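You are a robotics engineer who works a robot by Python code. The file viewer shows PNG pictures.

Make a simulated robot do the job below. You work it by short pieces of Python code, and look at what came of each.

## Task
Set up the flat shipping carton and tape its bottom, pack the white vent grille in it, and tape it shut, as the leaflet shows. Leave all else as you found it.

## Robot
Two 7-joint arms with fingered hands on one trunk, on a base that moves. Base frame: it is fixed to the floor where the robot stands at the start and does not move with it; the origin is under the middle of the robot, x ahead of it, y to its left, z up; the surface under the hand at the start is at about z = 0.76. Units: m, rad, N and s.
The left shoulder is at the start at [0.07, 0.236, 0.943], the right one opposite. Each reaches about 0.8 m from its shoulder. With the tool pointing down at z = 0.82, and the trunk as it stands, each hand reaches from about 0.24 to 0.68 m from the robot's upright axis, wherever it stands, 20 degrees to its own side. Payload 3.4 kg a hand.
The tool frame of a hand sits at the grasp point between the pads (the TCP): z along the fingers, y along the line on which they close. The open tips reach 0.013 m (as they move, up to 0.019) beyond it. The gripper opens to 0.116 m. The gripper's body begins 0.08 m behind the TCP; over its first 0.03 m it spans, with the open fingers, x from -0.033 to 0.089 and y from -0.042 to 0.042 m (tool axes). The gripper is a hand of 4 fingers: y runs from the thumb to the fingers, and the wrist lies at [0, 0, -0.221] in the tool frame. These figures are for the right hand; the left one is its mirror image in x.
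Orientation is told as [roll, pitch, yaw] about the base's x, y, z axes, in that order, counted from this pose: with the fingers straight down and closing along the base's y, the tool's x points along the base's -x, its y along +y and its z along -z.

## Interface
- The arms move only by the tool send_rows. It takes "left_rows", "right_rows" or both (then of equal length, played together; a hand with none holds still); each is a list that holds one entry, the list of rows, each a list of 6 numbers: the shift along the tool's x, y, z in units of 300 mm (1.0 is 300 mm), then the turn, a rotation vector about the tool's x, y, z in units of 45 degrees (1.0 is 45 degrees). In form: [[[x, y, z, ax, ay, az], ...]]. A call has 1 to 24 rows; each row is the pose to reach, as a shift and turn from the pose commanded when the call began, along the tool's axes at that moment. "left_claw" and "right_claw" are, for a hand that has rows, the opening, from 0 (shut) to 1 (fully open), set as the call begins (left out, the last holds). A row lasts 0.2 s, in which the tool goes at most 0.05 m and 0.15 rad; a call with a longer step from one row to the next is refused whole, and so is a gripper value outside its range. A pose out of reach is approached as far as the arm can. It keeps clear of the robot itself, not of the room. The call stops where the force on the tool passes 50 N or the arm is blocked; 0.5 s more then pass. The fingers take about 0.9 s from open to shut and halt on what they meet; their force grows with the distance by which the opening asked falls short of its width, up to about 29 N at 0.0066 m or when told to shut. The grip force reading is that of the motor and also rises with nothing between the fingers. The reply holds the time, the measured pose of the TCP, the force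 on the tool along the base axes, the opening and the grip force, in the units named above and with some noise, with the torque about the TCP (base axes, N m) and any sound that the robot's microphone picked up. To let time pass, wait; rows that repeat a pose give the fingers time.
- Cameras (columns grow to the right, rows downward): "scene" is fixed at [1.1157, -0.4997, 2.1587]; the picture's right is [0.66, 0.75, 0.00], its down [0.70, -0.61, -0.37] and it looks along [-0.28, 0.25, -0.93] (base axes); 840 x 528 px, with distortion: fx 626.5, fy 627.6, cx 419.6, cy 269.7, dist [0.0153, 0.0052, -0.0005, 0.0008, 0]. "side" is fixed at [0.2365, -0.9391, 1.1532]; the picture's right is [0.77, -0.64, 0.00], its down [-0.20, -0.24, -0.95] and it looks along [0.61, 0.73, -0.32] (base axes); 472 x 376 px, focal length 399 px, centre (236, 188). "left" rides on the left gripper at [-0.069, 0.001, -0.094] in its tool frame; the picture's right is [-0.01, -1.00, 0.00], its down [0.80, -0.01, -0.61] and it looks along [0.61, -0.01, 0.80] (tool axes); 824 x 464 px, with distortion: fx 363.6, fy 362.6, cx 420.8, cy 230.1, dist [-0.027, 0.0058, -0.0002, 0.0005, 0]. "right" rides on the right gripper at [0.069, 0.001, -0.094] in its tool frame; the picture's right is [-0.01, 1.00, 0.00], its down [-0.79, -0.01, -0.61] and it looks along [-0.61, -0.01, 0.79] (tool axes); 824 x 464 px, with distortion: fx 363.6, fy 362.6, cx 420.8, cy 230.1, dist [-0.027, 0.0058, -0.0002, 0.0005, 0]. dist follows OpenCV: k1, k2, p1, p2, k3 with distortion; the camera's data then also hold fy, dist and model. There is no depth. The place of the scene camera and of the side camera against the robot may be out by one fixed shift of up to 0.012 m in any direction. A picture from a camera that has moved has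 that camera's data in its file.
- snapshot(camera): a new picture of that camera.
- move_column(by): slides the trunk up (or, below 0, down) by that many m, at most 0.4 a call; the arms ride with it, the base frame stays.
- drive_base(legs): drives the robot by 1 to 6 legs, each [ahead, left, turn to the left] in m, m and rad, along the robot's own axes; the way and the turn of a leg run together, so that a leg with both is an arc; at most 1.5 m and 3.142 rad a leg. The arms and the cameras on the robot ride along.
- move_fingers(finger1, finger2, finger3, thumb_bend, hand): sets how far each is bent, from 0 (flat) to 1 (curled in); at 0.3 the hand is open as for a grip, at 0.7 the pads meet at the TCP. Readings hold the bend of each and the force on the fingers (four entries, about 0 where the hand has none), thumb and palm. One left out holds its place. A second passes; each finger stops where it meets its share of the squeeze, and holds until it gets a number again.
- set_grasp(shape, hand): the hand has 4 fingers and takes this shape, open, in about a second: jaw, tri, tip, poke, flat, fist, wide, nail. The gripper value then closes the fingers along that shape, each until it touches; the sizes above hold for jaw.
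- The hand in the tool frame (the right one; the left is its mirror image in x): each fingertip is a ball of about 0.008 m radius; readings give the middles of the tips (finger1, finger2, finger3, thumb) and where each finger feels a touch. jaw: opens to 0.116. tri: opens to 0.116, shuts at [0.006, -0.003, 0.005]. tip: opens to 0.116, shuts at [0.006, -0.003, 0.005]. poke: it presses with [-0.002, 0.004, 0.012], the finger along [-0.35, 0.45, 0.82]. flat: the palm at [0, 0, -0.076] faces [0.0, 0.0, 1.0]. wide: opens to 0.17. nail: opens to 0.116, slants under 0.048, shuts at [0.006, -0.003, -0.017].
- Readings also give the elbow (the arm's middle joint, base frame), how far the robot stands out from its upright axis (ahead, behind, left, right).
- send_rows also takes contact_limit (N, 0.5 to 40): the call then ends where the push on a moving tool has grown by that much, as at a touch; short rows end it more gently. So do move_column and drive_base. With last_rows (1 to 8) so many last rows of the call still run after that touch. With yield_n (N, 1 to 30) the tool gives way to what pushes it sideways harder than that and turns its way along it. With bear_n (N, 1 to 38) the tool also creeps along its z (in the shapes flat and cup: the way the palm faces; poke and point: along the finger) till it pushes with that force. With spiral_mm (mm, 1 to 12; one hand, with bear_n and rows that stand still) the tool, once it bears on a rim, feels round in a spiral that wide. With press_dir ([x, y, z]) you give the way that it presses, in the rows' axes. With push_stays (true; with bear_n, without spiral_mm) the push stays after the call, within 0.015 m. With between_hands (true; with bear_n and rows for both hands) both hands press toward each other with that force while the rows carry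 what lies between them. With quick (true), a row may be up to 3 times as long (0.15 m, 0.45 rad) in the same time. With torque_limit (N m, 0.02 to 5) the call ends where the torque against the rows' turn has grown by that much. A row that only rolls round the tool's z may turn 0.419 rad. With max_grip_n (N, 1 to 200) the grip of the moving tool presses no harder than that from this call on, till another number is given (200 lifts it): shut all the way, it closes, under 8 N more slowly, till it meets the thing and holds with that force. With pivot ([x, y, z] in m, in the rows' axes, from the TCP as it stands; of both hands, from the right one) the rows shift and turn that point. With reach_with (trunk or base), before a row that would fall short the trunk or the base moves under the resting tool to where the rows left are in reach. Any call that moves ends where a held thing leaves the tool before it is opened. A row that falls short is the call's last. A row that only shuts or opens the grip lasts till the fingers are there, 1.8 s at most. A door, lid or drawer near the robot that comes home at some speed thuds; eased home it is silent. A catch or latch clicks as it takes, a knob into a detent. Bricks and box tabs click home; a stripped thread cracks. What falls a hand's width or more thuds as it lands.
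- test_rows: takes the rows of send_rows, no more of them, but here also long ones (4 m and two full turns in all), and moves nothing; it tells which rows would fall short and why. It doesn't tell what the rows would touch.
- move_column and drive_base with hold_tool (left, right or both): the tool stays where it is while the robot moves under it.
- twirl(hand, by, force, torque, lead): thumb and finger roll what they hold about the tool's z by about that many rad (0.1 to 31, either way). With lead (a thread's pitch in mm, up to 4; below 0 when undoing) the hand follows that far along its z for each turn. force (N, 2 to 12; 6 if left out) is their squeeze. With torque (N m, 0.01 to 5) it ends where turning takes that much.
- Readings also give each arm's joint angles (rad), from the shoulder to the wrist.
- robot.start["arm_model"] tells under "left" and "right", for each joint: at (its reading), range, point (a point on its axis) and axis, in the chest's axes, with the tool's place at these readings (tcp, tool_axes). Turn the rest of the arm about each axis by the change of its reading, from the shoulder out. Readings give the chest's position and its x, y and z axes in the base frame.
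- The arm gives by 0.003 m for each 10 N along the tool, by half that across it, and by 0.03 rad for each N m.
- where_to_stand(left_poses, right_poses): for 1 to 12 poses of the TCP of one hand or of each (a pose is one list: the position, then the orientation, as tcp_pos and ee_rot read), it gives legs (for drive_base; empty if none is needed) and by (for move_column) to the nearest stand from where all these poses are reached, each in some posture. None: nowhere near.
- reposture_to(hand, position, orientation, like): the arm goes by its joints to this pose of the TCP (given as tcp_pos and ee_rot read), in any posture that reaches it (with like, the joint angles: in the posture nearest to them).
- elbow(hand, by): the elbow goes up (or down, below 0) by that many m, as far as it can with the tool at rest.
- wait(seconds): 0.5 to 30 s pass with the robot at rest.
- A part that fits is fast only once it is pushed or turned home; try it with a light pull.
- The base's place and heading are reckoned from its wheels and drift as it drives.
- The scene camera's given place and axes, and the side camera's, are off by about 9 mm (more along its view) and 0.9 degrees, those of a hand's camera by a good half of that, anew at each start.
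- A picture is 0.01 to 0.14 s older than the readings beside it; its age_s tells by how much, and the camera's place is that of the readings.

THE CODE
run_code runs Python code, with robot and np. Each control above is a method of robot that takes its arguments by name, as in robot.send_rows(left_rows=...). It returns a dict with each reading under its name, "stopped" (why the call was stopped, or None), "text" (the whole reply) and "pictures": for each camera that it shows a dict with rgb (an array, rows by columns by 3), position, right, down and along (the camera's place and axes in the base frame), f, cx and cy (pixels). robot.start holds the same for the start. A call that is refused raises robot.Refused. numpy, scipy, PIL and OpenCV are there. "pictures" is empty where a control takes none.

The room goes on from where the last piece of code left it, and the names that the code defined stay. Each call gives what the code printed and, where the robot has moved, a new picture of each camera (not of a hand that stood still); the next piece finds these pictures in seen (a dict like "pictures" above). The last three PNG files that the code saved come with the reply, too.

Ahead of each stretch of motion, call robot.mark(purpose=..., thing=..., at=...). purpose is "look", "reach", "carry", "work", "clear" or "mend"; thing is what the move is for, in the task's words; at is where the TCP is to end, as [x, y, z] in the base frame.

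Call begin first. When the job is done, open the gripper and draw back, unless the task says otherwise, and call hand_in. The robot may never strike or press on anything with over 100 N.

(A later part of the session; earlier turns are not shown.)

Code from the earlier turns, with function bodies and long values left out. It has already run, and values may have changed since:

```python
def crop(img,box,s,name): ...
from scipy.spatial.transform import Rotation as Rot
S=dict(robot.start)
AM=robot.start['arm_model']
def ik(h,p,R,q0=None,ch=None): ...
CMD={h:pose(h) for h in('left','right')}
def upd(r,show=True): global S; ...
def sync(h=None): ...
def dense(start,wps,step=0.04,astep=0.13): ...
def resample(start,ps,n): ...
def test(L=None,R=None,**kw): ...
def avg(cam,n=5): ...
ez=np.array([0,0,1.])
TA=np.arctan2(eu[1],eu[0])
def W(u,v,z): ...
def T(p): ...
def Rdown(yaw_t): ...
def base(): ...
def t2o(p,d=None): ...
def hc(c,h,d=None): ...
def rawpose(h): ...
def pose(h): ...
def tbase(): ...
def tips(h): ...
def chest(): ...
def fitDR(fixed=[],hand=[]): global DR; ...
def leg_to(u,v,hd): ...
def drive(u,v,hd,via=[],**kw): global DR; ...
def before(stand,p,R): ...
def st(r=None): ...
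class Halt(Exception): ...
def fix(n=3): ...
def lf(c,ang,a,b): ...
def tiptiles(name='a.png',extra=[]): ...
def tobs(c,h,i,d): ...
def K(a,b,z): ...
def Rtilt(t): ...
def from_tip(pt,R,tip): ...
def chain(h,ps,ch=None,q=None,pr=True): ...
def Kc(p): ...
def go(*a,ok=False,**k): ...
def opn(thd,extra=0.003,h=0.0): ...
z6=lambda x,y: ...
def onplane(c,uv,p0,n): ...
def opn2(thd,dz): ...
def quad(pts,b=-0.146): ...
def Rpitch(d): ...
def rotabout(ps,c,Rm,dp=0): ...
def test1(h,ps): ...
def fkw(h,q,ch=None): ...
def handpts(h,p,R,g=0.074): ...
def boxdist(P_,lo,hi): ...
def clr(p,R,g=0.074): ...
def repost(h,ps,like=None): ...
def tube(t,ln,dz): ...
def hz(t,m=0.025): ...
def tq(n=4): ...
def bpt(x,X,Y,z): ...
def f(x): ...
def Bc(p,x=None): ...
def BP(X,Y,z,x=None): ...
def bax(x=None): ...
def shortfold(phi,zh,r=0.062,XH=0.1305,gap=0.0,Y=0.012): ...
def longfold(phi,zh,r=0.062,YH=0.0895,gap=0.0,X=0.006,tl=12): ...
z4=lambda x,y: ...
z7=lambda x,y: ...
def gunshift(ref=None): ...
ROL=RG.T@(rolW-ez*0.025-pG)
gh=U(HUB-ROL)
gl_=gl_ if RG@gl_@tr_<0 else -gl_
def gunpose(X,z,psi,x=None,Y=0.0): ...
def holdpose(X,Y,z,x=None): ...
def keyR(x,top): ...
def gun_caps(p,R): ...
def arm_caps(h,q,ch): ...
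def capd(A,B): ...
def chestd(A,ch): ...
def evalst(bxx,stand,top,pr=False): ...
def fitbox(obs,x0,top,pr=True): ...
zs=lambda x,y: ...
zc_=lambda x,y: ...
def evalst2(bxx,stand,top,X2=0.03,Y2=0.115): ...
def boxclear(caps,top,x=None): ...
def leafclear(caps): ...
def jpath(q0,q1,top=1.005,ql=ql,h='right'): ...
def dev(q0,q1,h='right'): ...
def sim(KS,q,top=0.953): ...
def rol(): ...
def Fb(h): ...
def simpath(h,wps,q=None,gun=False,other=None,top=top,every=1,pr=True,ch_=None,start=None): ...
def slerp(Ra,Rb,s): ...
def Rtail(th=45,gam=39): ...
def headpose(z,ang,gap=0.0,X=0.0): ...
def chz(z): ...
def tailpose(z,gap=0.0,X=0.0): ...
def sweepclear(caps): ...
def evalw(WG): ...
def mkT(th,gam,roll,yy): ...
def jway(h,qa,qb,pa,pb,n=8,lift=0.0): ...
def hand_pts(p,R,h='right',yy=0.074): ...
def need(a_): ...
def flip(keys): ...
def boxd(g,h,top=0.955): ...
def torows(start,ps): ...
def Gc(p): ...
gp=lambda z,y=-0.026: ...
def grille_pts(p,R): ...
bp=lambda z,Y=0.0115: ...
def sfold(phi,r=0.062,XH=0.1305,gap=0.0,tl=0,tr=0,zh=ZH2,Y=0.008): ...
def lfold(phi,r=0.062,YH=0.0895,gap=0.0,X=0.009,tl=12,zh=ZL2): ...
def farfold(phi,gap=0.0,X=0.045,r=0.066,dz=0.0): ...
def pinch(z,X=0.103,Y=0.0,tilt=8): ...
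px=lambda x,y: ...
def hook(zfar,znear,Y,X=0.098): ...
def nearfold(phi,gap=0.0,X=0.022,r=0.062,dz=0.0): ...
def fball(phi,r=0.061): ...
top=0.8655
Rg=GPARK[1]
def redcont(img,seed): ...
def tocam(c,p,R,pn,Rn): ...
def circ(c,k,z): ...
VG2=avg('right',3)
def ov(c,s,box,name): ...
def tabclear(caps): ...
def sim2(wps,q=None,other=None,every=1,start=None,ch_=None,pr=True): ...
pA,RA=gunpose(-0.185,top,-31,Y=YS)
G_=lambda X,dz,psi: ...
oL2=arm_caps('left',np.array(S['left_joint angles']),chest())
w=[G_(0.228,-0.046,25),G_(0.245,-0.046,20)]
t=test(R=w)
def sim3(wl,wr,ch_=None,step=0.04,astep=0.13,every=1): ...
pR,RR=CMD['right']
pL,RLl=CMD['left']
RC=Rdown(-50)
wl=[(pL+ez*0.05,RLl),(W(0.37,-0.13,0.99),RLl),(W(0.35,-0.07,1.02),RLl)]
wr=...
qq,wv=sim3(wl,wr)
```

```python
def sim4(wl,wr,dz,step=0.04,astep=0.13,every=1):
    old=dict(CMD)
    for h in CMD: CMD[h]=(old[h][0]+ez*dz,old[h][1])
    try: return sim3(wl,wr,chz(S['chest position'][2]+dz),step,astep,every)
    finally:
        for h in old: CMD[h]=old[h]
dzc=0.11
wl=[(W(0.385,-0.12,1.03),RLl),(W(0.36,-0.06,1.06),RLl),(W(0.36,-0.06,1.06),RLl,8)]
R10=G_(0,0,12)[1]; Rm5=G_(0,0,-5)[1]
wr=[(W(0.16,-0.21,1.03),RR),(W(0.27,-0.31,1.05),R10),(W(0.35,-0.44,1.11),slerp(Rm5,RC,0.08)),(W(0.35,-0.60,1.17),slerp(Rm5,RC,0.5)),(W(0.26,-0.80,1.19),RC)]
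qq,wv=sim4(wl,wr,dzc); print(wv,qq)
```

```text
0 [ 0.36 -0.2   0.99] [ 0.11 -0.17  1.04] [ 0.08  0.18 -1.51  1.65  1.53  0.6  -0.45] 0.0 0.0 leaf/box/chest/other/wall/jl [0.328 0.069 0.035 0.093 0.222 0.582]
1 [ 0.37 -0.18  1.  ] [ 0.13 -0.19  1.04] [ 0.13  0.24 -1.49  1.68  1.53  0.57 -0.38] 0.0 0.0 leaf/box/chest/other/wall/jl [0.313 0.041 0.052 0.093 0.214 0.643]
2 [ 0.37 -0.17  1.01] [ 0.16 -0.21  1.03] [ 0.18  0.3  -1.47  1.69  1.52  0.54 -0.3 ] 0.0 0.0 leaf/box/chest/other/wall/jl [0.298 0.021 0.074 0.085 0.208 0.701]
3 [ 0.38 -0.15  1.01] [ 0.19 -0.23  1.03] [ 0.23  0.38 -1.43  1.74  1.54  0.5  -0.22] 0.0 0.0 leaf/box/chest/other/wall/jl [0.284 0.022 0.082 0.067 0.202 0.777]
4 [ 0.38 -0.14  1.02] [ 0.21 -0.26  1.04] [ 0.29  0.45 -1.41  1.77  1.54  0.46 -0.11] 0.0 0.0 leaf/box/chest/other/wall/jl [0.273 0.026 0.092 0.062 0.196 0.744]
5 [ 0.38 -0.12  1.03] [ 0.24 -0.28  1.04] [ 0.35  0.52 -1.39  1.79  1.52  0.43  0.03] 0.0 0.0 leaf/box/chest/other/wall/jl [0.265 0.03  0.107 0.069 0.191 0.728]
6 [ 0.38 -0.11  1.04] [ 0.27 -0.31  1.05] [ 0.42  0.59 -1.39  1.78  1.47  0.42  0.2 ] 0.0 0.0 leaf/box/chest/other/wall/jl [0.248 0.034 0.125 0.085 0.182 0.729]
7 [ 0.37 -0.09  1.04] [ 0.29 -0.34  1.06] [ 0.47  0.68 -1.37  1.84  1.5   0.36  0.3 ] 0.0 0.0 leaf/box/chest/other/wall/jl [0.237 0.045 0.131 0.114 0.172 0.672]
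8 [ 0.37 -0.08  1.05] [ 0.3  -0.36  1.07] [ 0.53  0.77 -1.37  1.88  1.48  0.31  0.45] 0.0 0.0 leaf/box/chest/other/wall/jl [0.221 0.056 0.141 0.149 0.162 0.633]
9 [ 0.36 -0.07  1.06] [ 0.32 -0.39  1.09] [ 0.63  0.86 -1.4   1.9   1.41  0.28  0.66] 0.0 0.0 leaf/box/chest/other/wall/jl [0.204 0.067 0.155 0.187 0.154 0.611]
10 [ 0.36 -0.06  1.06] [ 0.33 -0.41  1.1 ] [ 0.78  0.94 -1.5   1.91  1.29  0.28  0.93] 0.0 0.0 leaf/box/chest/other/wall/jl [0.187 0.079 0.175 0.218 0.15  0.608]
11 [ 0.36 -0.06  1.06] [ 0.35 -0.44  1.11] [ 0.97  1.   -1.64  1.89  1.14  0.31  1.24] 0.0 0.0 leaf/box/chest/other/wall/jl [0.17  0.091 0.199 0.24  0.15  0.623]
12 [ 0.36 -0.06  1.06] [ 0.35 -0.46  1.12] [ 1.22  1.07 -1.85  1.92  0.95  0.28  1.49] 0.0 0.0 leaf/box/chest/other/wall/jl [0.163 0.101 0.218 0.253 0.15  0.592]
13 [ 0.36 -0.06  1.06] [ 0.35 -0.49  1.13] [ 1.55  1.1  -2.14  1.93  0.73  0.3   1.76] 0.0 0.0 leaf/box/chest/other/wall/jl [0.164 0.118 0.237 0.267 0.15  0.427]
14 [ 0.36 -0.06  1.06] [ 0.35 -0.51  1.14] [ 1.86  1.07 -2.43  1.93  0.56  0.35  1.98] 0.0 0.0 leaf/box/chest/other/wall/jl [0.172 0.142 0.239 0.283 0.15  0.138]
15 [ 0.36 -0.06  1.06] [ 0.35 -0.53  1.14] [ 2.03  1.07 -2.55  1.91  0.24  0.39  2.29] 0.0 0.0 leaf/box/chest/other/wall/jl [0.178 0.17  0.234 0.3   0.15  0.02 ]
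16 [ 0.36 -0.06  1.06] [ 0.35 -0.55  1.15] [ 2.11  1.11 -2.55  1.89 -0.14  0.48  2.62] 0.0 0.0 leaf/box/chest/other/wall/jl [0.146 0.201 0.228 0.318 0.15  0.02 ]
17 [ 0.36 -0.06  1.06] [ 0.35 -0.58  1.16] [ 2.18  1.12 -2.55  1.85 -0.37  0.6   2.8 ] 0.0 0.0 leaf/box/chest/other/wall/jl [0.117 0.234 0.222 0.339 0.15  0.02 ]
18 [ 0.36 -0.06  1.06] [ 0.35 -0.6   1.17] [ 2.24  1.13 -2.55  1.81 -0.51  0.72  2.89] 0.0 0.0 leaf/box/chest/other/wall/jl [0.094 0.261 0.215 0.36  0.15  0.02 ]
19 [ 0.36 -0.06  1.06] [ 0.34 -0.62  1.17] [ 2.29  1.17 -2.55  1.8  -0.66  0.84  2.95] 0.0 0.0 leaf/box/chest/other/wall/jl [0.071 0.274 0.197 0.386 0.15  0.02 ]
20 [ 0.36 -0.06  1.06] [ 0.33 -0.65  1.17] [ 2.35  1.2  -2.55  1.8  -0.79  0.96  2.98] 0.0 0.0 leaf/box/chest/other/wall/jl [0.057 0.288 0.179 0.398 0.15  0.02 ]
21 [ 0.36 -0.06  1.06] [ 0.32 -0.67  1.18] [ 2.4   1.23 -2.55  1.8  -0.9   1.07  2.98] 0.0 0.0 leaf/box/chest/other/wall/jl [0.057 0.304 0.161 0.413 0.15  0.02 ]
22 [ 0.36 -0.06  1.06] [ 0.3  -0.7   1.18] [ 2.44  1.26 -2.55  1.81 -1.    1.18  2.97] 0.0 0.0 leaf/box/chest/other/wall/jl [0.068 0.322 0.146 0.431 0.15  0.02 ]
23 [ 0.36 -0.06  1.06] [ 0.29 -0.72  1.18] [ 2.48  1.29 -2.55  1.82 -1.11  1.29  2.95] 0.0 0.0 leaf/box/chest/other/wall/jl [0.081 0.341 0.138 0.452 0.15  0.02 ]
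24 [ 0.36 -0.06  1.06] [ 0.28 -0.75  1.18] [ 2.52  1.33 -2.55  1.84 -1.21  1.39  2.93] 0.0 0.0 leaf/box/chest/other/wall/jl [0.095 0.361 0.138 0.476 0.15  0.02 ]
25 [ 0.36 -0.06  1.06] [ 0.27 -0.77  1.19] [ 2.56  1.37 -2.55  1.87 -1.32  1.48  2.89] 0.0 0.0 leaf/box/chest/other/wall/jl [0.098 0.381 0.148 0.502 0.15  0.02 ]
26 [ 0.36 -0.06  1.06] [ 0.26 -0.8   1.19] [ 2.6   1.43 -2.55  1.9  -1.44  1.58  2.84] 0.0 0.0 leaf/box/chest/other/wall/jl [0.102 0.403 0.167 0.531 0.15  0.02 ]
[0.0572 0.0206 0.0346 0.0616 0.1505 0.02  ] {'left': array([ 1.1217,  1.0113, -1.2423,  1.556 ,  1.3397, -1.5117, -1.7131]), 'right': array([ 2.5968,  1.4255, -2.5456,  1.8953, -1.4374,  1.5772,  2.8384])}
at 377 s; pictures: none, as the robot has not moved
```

```python
dzc=0.10
up=lambda g,d=dzc:(g[0]+ez*d,g[1])
wl=[(W(0.39,-0.13,1.02),RLl),(W(0.37,-0.05,1.06),RLl),(W(0.37,-0.05,1.06),RLl,12)]
wr=[up(G_(0.15,-0.02,28)),up(G_(0.05,0.0,24)),up(G_(-0.018,0.009,10)),up(G_(-0.05,0.009,-12)),(W(0.39,-0.46,1.115),slerp(Rg,RA,0.8)),(W(0.34,-0.58,1.16),slerp(slerp(Rg,RA,0.5),RC,0.25)),(W(0.27,-0.76,1.19),RC)]
qq,wv=sim4(wl,wr,dzc); print(wv,qq)
```

```text
0 [ 0.37 -0.2   0.98] [ 0.1  -0.17  1.04] [ 0.06  0.17 -1.5   1.69  1.56  0.59 -0.56] 0.0 0.0 leaf/box/chest/other/wall/jl [0.328 0.072 0.025 0.094 0.222 0.575]
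1 [ 0.37 -0.18  0.99] [ 0.12 -0.18  1.05] [ 0.08  0.23 -1.47  1.75  1.62  0.55 -0.63] 0.0 0.0 leaf/box/chest/other/wall/jl [0.317 0.057 0.028 0.091 0.215 0.632]
2 [ 0.38 -0.16  1.  ] [ 0.14 -0.2   1.05] [ 0.12  0.28 -1.43  1.8   1.67  0.52 -0.69] 0.0 0.0 leaf/box/chest/other/wall/jl [0.306 0.052 0.039 0.093 0.209 0.686]
3 [ 0.38 -0.15  1.01] [ 0.17 -0.22  1.06] [ 0.16  0.35 -1.38  1.86  1.74  0.47 -0.67] 0.0 0.0 leaf/box/chest/other/wall/jl [0.294 0.057 0.042 0.087 0.203 0.651]
4 [ 0.39 -0.13  1.02] [ 0.2  -0.24  1.07] [ 0.2   0.42 -1.33  1.9   1.81  0.42 -0.64] 0.0 0.0 leaf/box/chest/other/wall/jl [0.282 0.063 0.052 0.076 0.199 0.609]
5 [ 0.39 -0.12  1.03] [ 0.23 -0.27  1.08] [ 0.25  0.48 -1.28  1.93  1.86  0.36 -0.59] 0.0 0.0 leaf/box/chest/other/wall/jl [0.273 0.07  0.069 0.071 0.189 0.583]
6 [ 0.38 -0.1   1.03] [ 0.25 -0.29  1.08] [ 0.26  0.53 -1.21  1.94  1.88  0.29 -0.47] 0.0 0.0 leaf/box/chest/other/wall/jl [0.27  0.072 0.089 0.077 0.18  0.577]
7 [ 0.38 -0.09  1.04] [ 0.28 -0.3   1.09] [ 0.27  0.56 -1.12  1.93  1.88  0.21 -0.35] 0.0 0.0 leaf/box/chest/other/wall/jl [0.261 0.075 0.11  0.095 0.171 0.585]
8 [ 0.38 -0.07  1.05] [ 0.3  -0.32  1.1 ] [ 0.24  0.56 -1.    1.91  1.89  0.1  -0.25] 0.0 0.0 leaf/box/chest/other/wall/jl [0.251 0.079 0.133 0.122 0.163 0.605]
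9 [ 0.37 -0.06  1.06] [ 0.33 -0.34  1.1 ] [ 0.19  0.53 -0.87  1.87  1.95 -0.03 -0.21] 0.0 0.0 leaf/box/chest/other/wall/jl [0.242 0.077 0.153 0.151 0.155 0.648]
10 [ 0.37 -0.05  1.06] [ 0.35 -0.36  1.1 ] [ 0.19  0.51 -0.79  1.82  2.04 -0.11 -0.16] 0.0 0.0 leaf/box/chest/other/wall/jl [0.225 0.077 0.174 0.172 0.153 0.698]
11 [ 0.37 -0.05  1.06] [ 0.37 -0.37  1.1 ] [ 0.21  0.51 -0.74  1.76  2.12 -0.18 -0.08] 0.0 0.0 leaf/box/chest/other/wall/jl [0.206 0.079 0.194 0.19  0.153 0.744]
12 [ 0.37 -0.05  1.06] [ 0.37 -0.4   1.1 ] [ 0.45  0.75 -0.97  1.82  2.21 -0.09  0.15] 0.0 0.0 leaf/box/chest/other/wall/jl [0.182 0.087 0.206 0.219 0.153 0.65 ]
13 [ 0.37 -0.05  1.06] [ 0.38 -0.43  1.11] [ 0.7   0.9  -1.18  1.84  2.27 -0.1   0.36] 0.0 0.0 leaf/box/chest/other/wall/jl [0.171 0.098 0.227 0.243 0.153 0.592]
14 [ 0.37 -0.05  1.06] [ 0.39 -0.46  1.11] [ 0.89  0.99 -1.31  1.82  2.26 -0.21  0.56] 0.0 0.0 leaf/box/chest/other/wall/jl [0.167 0.11  0.254 0.265 0.153 0.598]
15 [ 0.37 -0.05  1.06] [ 0.38 -0.48  1.12] [ 1.02  1.06 -1.4   1.85  2.17 -0.31  0.66] 0.0 0.0 leaf/box/chest/other/wall/jl [0.176 0.12  0.263 0.265 0.153 0.667]
16 [ 0.37 -0.05  1.06] [ 0.38 -0.49  1.13] [ 1.11  1.1  -1.43  1.86  2.1  -0.43  0.72] 0.0 0.0 leaf/box/chest/other/wall/jl [0.188 0.137 0.273 0.266 0.153 0.652]
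17 [ 0.37 -0.05  1.06] [ 0.37 -0.51  1.13] [ 1.18  1.14 -1.44  1.87  2.05 -0.56  0.75] 0.0 0.0 leaf/box/chest/other/wall/jl [0.203 0.158 0.282 0.269 0.153 0.645]
18 [ 0.37 -0.05  1.06] [ 0.36 -0.53  1.14] [ 1.24  1.16 -1.44  1.87  2.01 -0.7   0.76] 0.0 0.0 leaf/box/chest/other/wall/jl [0.18  0.183 0.279 0.274 0.153 0.644]
19 [ 0.37 -0.05  1.06] [ 0.35 -0.55  1.15] [ 1.3   1.18 -1.44  1.87  1.97 -0.83  0.75] 0.0 0.0 leaf/box/chest/other/wall/jl [0.153 0.21  0.273 0.282 0.153 0.647]
20 [ 0.37 -0.05  1.06] [ 0.35 -0.56  1.15] [ 1.36  1.18 -1.44  1.86  1.94 -0.96  0.73] 0.0 0.0 leaf/box/chest/other/wall/jl [0.128 0.233 0.269 0.293 0.153 0.652]
21 [ 0.37 -0.05  1.06] [ 0.34 -0.58  1.16] [ 1.41  1.19 -1.44  1.86  1.91 -1.09  0.71] 0.0 0.0 leaf/box/chest/other/wall/jl [0.107 0.245 0.265 0.307 0.153 0.658]
22 [ 0.37 -0.05  1.06] [ 0.33 -0.6   1.16] [ 1.43  1.2  -1.43  1.84  1.91 -1.19  0.61] 0.0 0.0 leaf/box/chest/other/wall/jl [0.087 0.255 0.249 0.332 0.153 0.671]
23 [ 0.37 -0.05  1.06] [ 0.32 -0.62  1.17] [ 1.46  1.22 -1.43  1.83  1.9  -1.28  0.51] 0.0 0.0 leaf/box/chest/other/wall/jl [0.073 0.267 0.226 0.356 0.153 0.68 ]
24 [ 0.37 -0.05  1.06] [ 0.32 -0.64  1.17] [ 1.48  1.24 -1.43  1.83  1.88 -1.36  0.42] 0.0 0.0 leaf/box/chest/other/wall/jl [0.066 0.28  0.203 0.381 0.153 0.642]
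25 [ 0.37 -0.05  1.06] [ 0.31 -0.66  1.17] [ 1.5   1.25 -1.43  1.83  1.85 -1.44  0.33] 0.0 0.0 leaf/box/chest/other/wall/jl [0.068 0.294 0.18  0.391 0.153 0.564]
26 [ 0.37 -0.05  1.06] [ 0.3  -0.68  1.18] [ 1.52  1.27 -1.43  1.84  1.82 -1.51  0.23] 0.0 0.0 leaf/box/chest/other/wall/jl [0.076 0.309 0.159 0.404 0.153 0.493]
27 [ 0.37 -0.05  1.06] [ 0.29 -0.7   1.18] [ 1.54  1.3  -1.43  1.85  1.78 -1.58  0.13] 0.0 0.0 leaf/box/chest/other/wall/jl [0.088 0.324 0.139 0.421 0.153 0.43 ]
28 [ 0.37 -0.05  1.06] [ 0.29 -0.72  1.18] [ 1.55  1.32 -1.43  1.87  1.73 -1.63  0.04] 0.0 0.0 leaf/box/chest/other/wall/jl [0.099 0.34  0.128 0.442 0.153 0.375]
29 [ 0.37 -0.05  1.06] [ 0.28 -0.74  1.19] [ 1.57  1.36 -1.43  1.89  1.68 -1.68 -0.07] 0.0 0.0 leaf/box/chest/other/wall/jl [0.103 0.357 0.128 0.467 0.153 0.328]
30 [ 0.37 -0.05  1.06] [ 0.27 -0.76  1.19] [ 1.58  1.39 -1.43  1.92  1.63 -1.72 -0.17] 0.0 0.0 leaf/box/chest/other/wall/jl [0.103 0.374 0.14  0.495 0.153 0.29 ]
[0.066  0.052  0.025  0.0705 0.1527 0.2899] {'left': array([ 1.1472,  0.9982, -1.2328,  1.5008,  1.3491, -1.5337, -1.7575]), 'right': array([ 1.5807,  1.3923, -1.4256,  1.9243,  1.6279, -1.7172, -0.1703])}
at 377 s; pictures: none, as the robot has not moved
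```

```python
robot.mark(purpose="clear",thing="carton",at=[float(x) for x in t2o(CMD['left'][0]+ez*dzc)])
r=upd(robot.move_column(by=dzc)); sync()
assert not r['stopped']
wr[-2]=(W(0.345,-0.575,1.175),wr[-2][1]); wr[-1]=(W(0.28,-0.75,1.20),RC)
wl=[(W(0.39,-0.13,1.02),RLl),(W(0.37,-0.05,1.06),RLl),(W(0.37,-0.05,1.06),RLl,12)]
t=test(L=wl,R=wr)
if 'every row' in t['text']:
    robot.mark(purpose="carry",thing="tape gun",at=[float(x) for x in t2o(W(0.639,-1.145,0.796))])
    r=go(L=wl,R=wr,lc=0.7)
    gunshift(VG2)
```

```text
t 378.5 stopped: None chest z 1.3579
  left T [ 0.3611 -0.2114  0.9726] z [-0. -0. -1.] y [-0.62 -0.79  0.  ] F [ 0.1  0.5 -0.7] Tq [-0.01  0.01 -0.01] gap 0.0624 gf 0.1 ff [0.1, 0.0, 0.0, 0.0, 0.0, 0.0] q [ 1.07  0.64 -1.37  1.47  1.19 -1.43 -1.41]
  right T [ 0.0815 -0.1498  1.0356] z [ 0.61  0.79 -0.  ] y [ 0.65 -0.5   0.58] F [-0.  -0.2 -3.5] Tq [-0.07 -0.01  0.01] gap 0.1036 gf 28.7 ff [35.7, 35.8, 38.4, 0.1, 35.7, 0.1] q [ 0.04  0.12 -1.56  1.63  1.53  0.64 -0.51]
  >> right_touch: [[0.0163, 0.0466, -0.0135], [-0.0171, 0.046, -0.0131], [-0.0174, -0.054, -0.0177], [0.0185, -0.0539, -0.0193]]
  >> stops so far: 1, the hardest at 54 N
every row is in reach
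left fingertips at the last pose, as now bent (base frame): [[0.761, 0.436, 1.056], [0.795, 0.42, 1.056], [0.828, 0.493, 1.057], [0.794, 0.507, 1.057]]
right fingertips at the last pose, as now bent (base frame): [[0.891, -0.186, 1.193], [0.922, -0.208, 1.193], [0.856, -0.299, 1.194], [0.824, -0.278, 1.195]]
t 387.1 stopped: None chest z 1.3574
  left T [ 0.3689 -0.051   1.0595] z [ 0.  0. -1.] y [-0.62 -0.79 -0.  ] F [ 0.2  0.1 -0.1] Tq [-0.01 -0.03 -0.01] gap 0.1194 gf 0.0 ff [0.1, 0.0, 0.0, 0.0, 0.0, 0.0] q [ 1.15  1.02 -1.22  1.54  1.35 -1.54 -1.74]
  right T [ 0.28   -0.7499  1.1995] z [-0.    0.01 -1.  ] y [0.77 0.64 0.  ] F [ 0.3  0.5 -3.2] Tq [-0.04 -0.07  0.  ] gap 0.1041 gf 29.1 ff [37.3, 37.1, 39.5, 0.1, 35.0, 0.1] q [ 1.41  1.34 -1.19  1.91  1.62 -1.79 -0.14]
  >> right_touch: [[0.0175, 0.0472, -0.0138], [-0.0171, 0.047, -0.0142], [-0.0162, -0.0537, -0.0175], [0.018, -0.0542, -0.018]]
  >> left joints allow a turn about the tool's z of: [1.222, -4.712]
  >> right joints allow a turn about the tool's z of: [3.142, -2.793]
  >> stops so far: 1, the hardest at 54 N
gun shift px [(-9, -6, 0.82), (-6, 4, 0.59)]
at 387 s; pictures: scene, right, left, side
```

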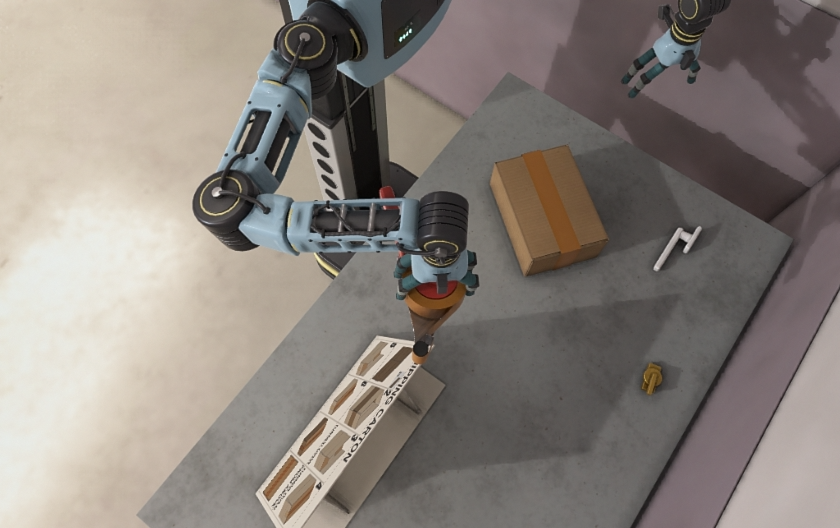

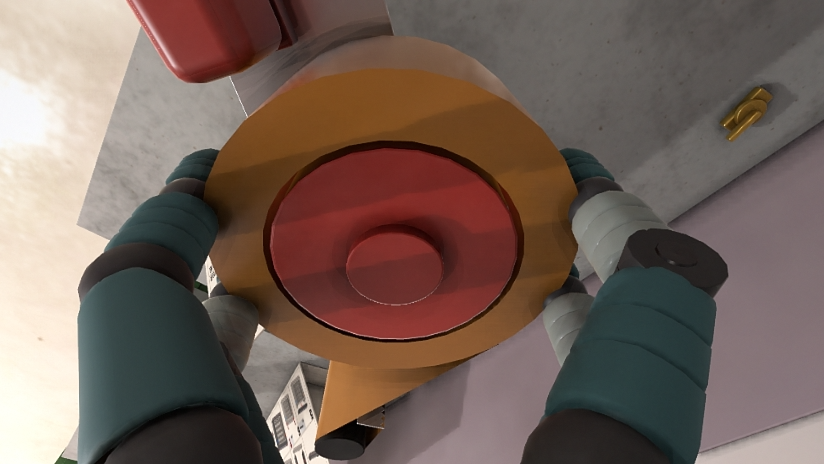

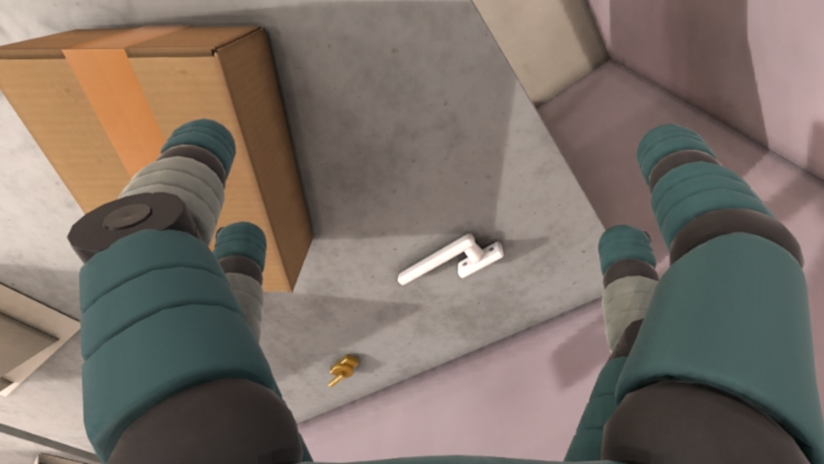

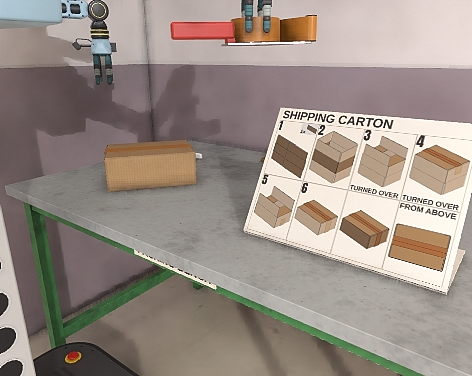

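```python
cs,cd=fix(8)
crop(cd['rgb'],(240,100,472,300),5.5,'a.png')
crop(cs['rgb'],(475,130,625,290),6,'b.png')
cl=avg('left',5); crop(cl['rgb'],(0,10,330,300),3.5,'c.png')
```

```text
at 387 s; pictures: a.png, b.png, c.png
```

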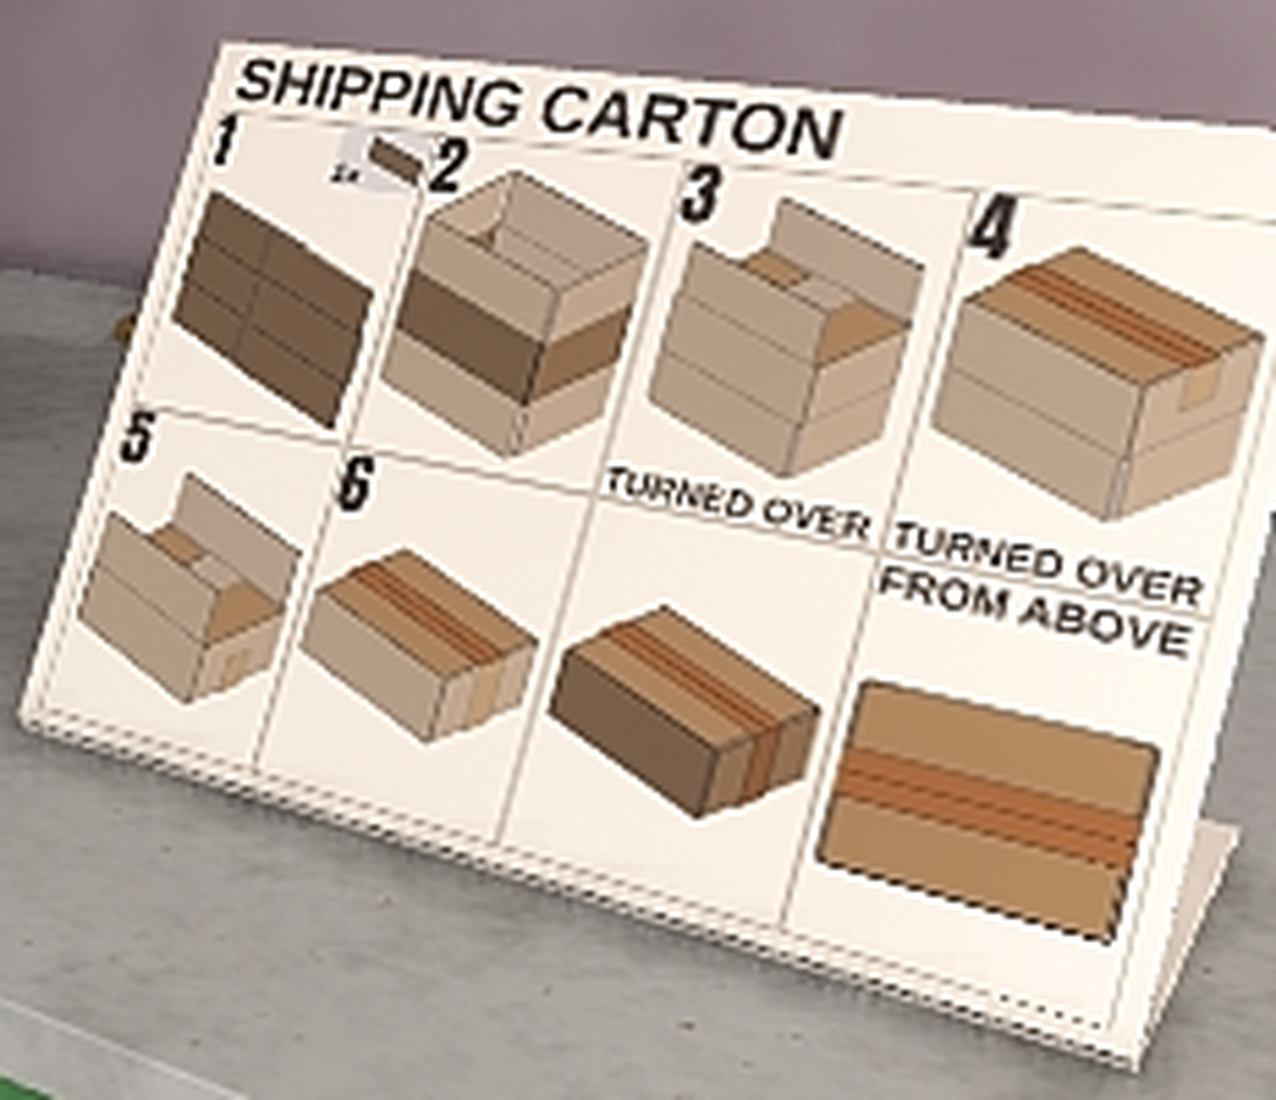

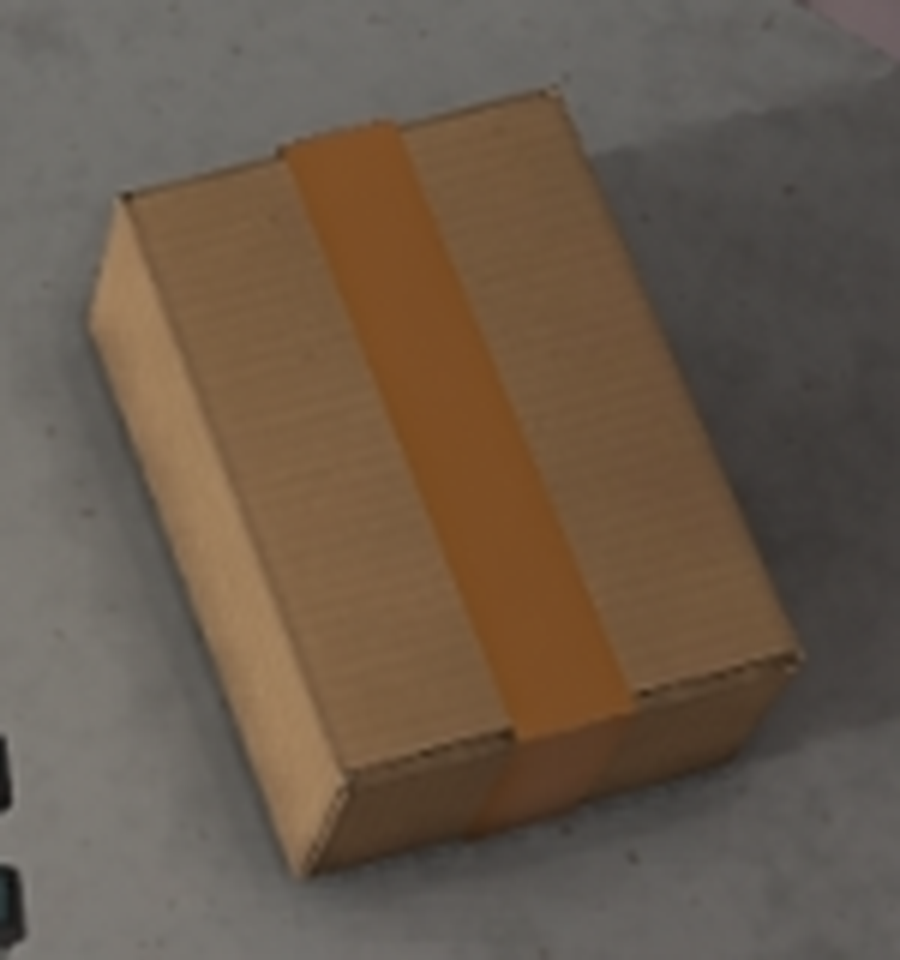

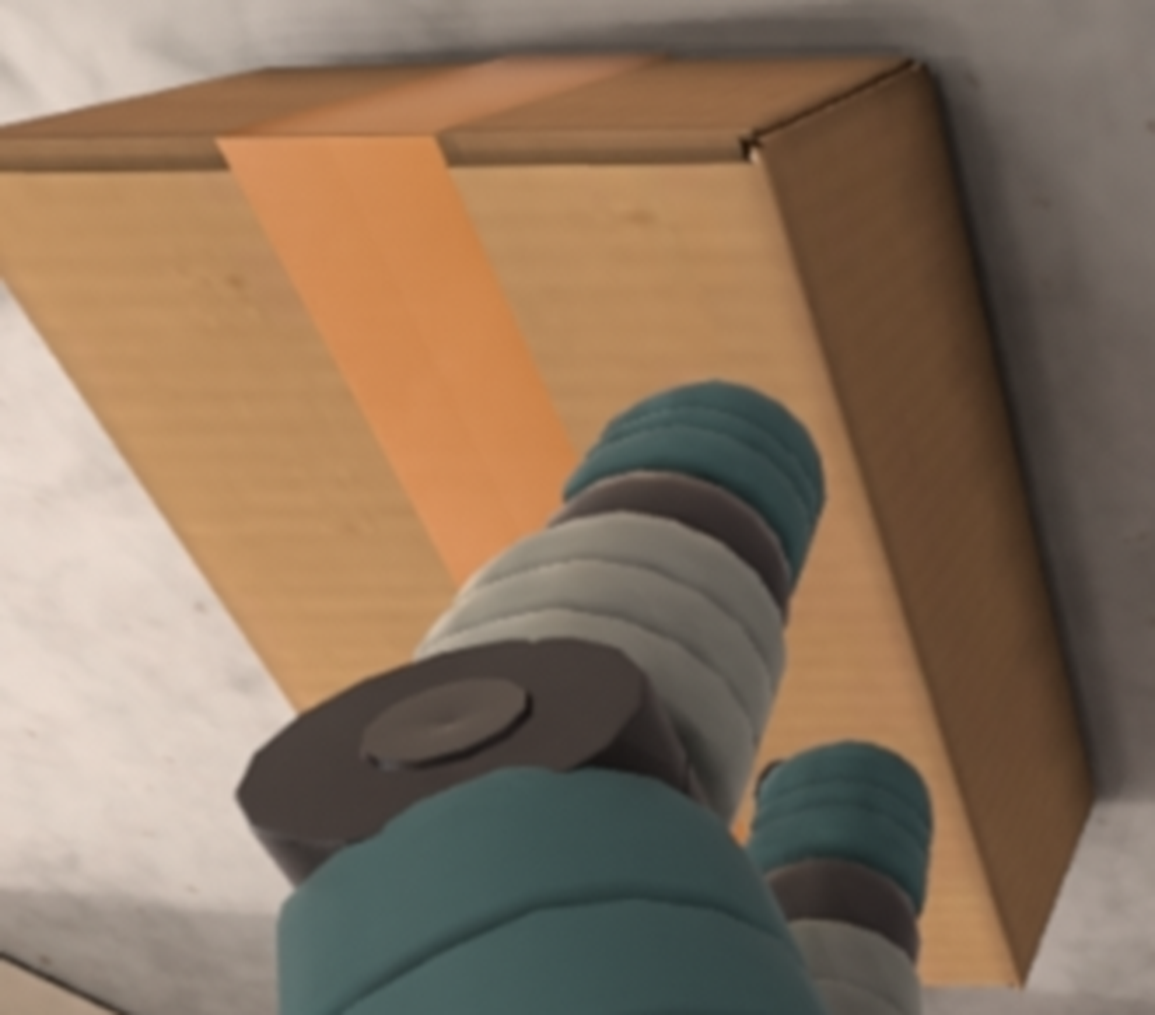

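```python
stand=(-0.078,-0.93,45)
print(leg_to(*stand))
robot.mark(purpose="carry",thing="tape gun",at=[float(x) for x in t2o(W(0.639,-1.145,0.796))])
r=drive(*stand)
if r['stopped']: raise Halt(r['stopped'])
gunshift(VG2)
cs,cd=fix(4); tiptiles('a.png')
```

```text
[-0.14841477121385785, -0.544129532424627, 0.791408259674277]
t 390.6 stopped: None chest z 1.3569
  left T [ 0.0375 -0.3289  1.0595] z [-0.  0. -1.] y [ 0.14 -0.99 -0.  ] F [-0.4  0.1  0.6] Tq [-0.01 -0.05 -0.02] gap 0.1194 gf 0.0 ff [0.0, 0.1, 0.0, 0.0, 0.0, 0.0] q [ 1.15  1.02 -1.22  1.54  1.35 -1.54 -1.74]
  right T [ 0.4817 -0.8779  1.1999] z [-0.  0. -1.] y [0.06 1.   0.  ] F [ 0.2 -0.7 -4.7] Tq [ 0.07 -0.04  0.02] gap 0.1032 gf 28.6 ff [37.4, 37.1, 38.9, 0.1, 36.1, 0.0] q [ 1.41  1.34 -1.19  1.91  1.61 -1.79 -0.14]
  >> right_touch: [[0.0169, 0.0475, -0.0136], [-0.0173, 0.047, -0.0134], [-0.0167, -0.0533, -0.0167], [0.0173, -0.0527, -0.0182]]
  >> stops so far: 1, the hardest at 54 N
base in table frame [-0.0759 -0.932   0.    ] 45.721453577388615
gun shift px [(-7, -5, 0.84), (-5, 4, 0.86)]
at 391 s; pictures: scene, right, left, side, a.png
```

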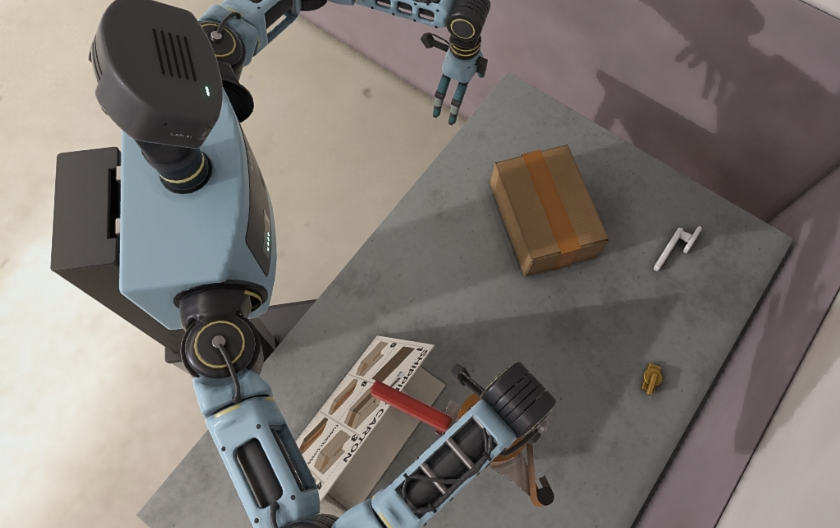

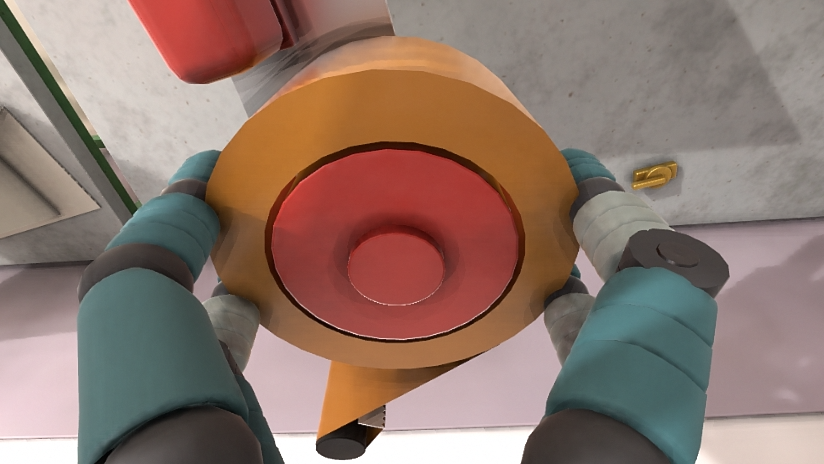

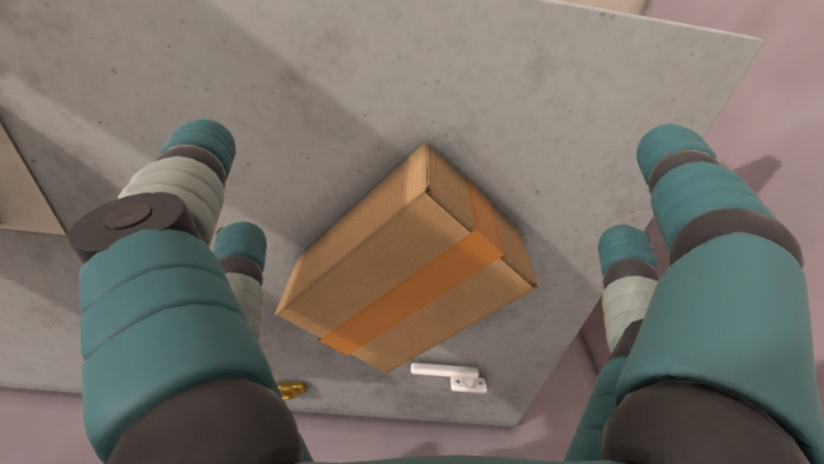

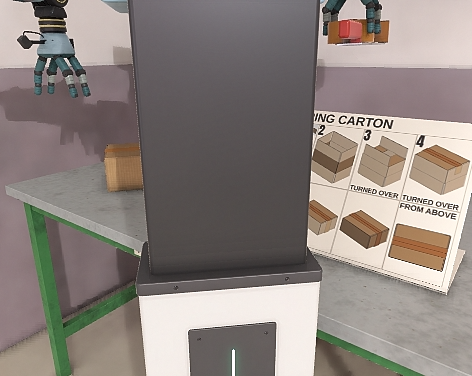

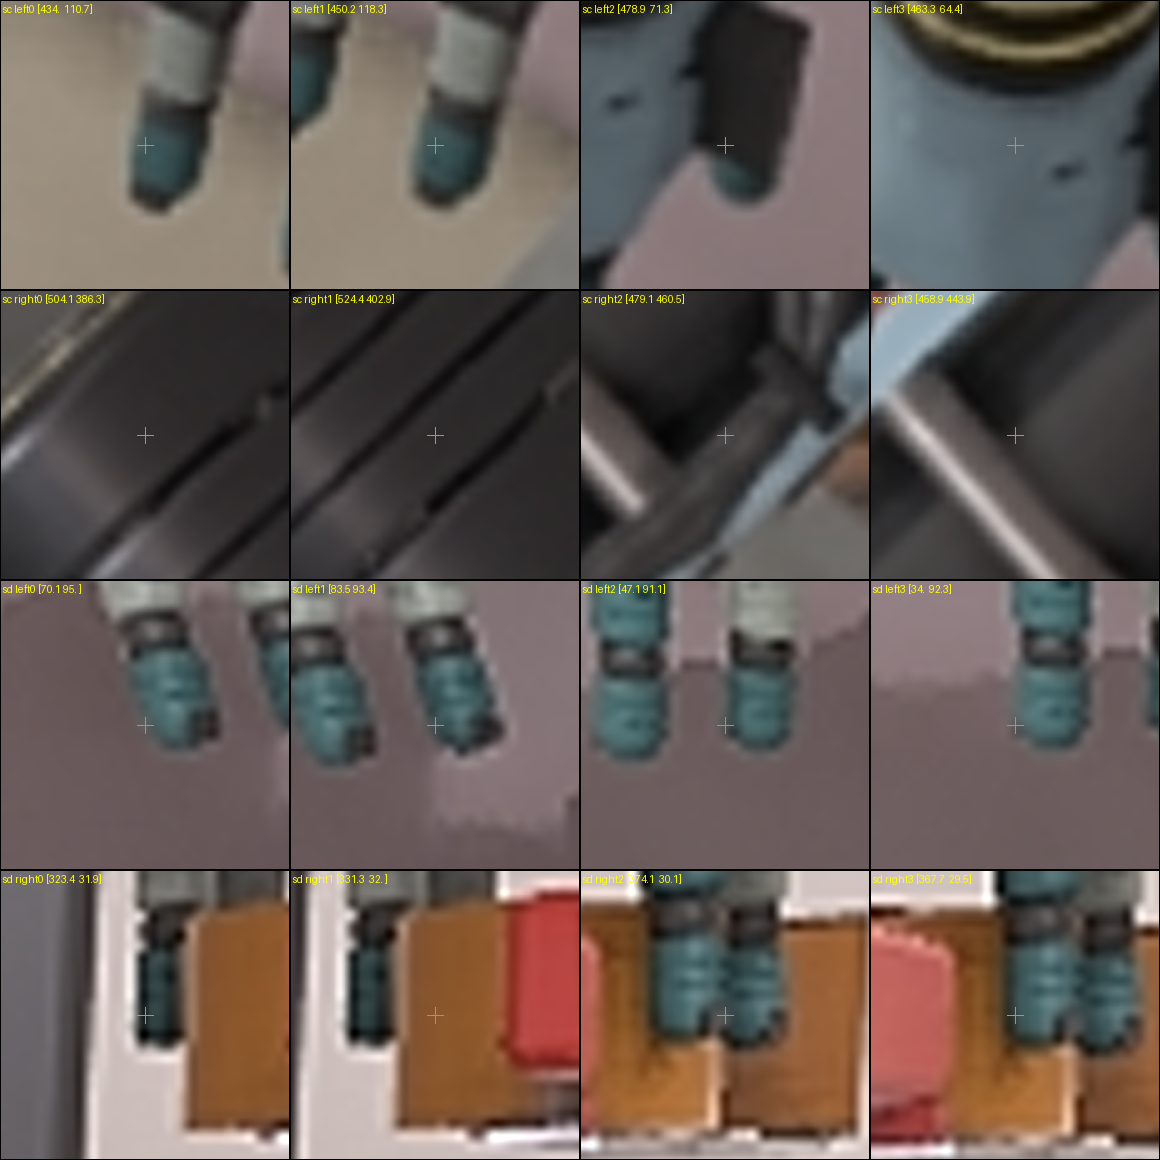

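```python
fitDR([tobs(cs,'left',0,(1.5,3.2)),tobs(cs,'left',1,(0.8,3.0)),tobs(cs,'left',2,(2,2.5)),tobs(cd,'left',0,(3.5,-0.6)),tobs(cd,'left',2,(3.5,-0.5)),tobs(cd,'left',3,(3.6,-0.7)),tobs(cd,'right',0,(1.5,0)),tobs(cd,'right',2,(2.3,0)),tobs(cd,'right',3,(2.6,0))])
st(); print(T(tbase()[0]),np.degrees(tbase()[1]-TA))
RH=Rdown(-4.5); pH=W(0.639,-1.144,0.7965)
print('roller',T(pH+RH@ROL),'handle end',T(pH+RH@(ROL+gl_*0.1175+gh*0.279)))
cz=S['chest position'][2]; dzd=1.267-cz
w=[(W(0.60,-1.05,1.13),RH),(W(0.639,-1.135,1.02),RH),(pH+ez*(0.03-dzd),RH)]
q,wv=sim2(w); print(wv)
q2,wv=sim2([(pH,RH)],q=q,start=(pH+ez*0.03,RH),ch_=chz(1.267)); print(wv)
t=test(R=w)
```

```text
DR [ 0.0022  0.0019 -0.0289] res [ 0.1 -0.5  1.2 -0.2 -0.7  0.2  0.1  0.6 -0.5  0.5 -0.4  0.8  1.4  0.1  0.   0.1 -0.2  0.1  0.4 -0.1  0.1]
t 390.6 stopped: None chest z 1.3569
  left T [ 0.0442 -0.3326  1.0595] z [-0.  0. -1.] y [ 0.14 -0.99 -0.  ] F [-0.4  0.1  0.6] Tq [-0.01 -0.05 -0.02] gap 0.1194 gf 0.0 ff [0.0, 0.1, 0.0, 0.0, 0.0, 0.0] q [ 1.15  1.02 -1.22  1.54  1.35 -1.54 -1.74]
  right T [ 0.4897 -0.8807  1.1999] z [-0.  0. -1.] y [0.06 1.   0.  ] F [ 0.2 -0.7 -4.7] Tq [ 0.07 -0.04  0.02] gap 0.1032 gf 28.6 ff [37.4, 37.1, 38.9, 0.1, 36.1, 0.0] q [ 1.41  1.34 -1.19  1.91  1.61 -1.79 -0.14]
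  >> right_touch: [[0.0169, 0.0475, -0.0136], [-0.0173, 0.047, -0.0134], [-0.0167, -0.0533, -0.0167], [0.0173, -0.0527, -0.0182]]
  >> stops so far: 1, the hardest at 54 N
[-0.0678 -0.9361  0.    ] 45.858187507785885
roller [ 0.7558 -1.1846  0.7891] handle end [ 0.4535 -1.2017  0.7895]
0 [ 0.508 -0.909  1.188] [ 1.38  1.41 -1.21  1.88  1.6  -1.75 -0.24] 0.0 leaf/box/chest/other/table/jl [0.132 0.494 0.158 9.    0.401 0.256]
1 [ 0.526 -0.937  1.177] [ 1.36  1.49 -1.22  1.85  1.59 -1.71 -0.34] 0.0 leaf/box/chest/other/table/jl [0.121 0.515 0.181 9.    0.389 0.3  ]
2 [ 0.545 -0.965  1.165] [ 1.34  1.55 -1.24  1.8   1.59 -1.66 -0.44] 0.0 leaf/box/chest/other/table/jl [0.113 0.537 0.207 9.    0.378 0.345]
3 [ 0.563 -0.994  1.153] [ 1.32  1.59 -1.27  1.74  1.59 -1.62 -0.54] 0.0 leaf/box/chest/other/table/jl [0.108 0.561 0.234 9.    0.366 0.389]
4 [ 0.582 -1.022  1.142] [ 1.3   1.62 -1.29  1.67  1.59 -1.58 -0.65] 0.0 leaf/box/chest/other/table/jl [0.106 0.586 0.263 9.    0.355 0.431]
5 [ 0.6  -1.05  1.13] [ 1.28  1.64 -1.31  1.58  1.59 -1.54 -0.75] 0.0 leaf/box/chest/other/table/jl [0.108 0.611 0.293 9.    0.343 0.471]
6 [ 0.61  -1.071  1.102] [ 1.24  1.65 -1.36  1.51  1.6  -1.45 -0.82] 0.0 leaf/box/chest/other/table/jl [0.097 0.623 0.315 9.    0.315 0.559]
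7 [ 0.619 -1.092  1.075] [ 1.2   1.64 -1.41  1.43  1.63 -1.36 -0.9 ] 0.0 leaf/box/chest/other/table/jl [0.093 0.637 0.339 9.    0.288 0.645]
8 [ 0.629 -1.114  1.047] [ 1.16  1.62 -1.46  1.33  1.66 -1.28 -0.99] 0.0 leaf/box/chest/other/table/jl [0.095 0.652 0.365 9.    0.26  0.727]
9 [ 0.639 -1.135  1.02 ] [ 1.12  1.57 -1.51  1.21  1.72 -1.2  -1.08] 0.0 leaf/box/chest/other/table/jl [0.104 0.669 0.392 9.    0.233 0.803]
10 [ 0.639 -1.138  0.985] [ 1.06  1.52 -1.55  1.14  1.77 -1.11 -1.12] 0.0 leaf/box/chest/other/table/jl [0.112 0.665 0.406 9.    0.198 0.895]
11 [ 0.639 -1.141  0.951] [ 0.99  1.45 -1.59  1.05  1.83 -1.03 -1.16] 0.0 leaf/box/chest/other/table/jl [0.127 0.661 0.422 9.    0.164 0.978]
12 [ 0.639 -1.144  0.916] [ 0.92  1.36 -1.6   0.92  1.91 -0.96 -1.23] 0.0 leaf/box/chest/other/table/jl [0.148 0.658 0.439 9.    0.129 0.89 ]
[0.0928 0.494  0.1577 9.     0.1292 0.2561]
0 [ 0.639 -1.144  0.796] [ 0.85  1.26 -1.6   0.79  1.98 -0.92 -1.3 ] 0.0 leaf/box/chest/other/table/jl [0.115 0.652 0.455 9.    0.009 0.753]
[0.1147 0.6522 0.4549 9.     0.0093 0.7526]
every row is in reach
right fingertips at the last pose, as now bent (base frame): [[1.285, -0.486, 0.91], [1.323, -0.48, 0.91], [1.34, -0.59, 0.911], [1.303, -0.597, 0.911]]
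at 391 s; pictures: scene, side
```

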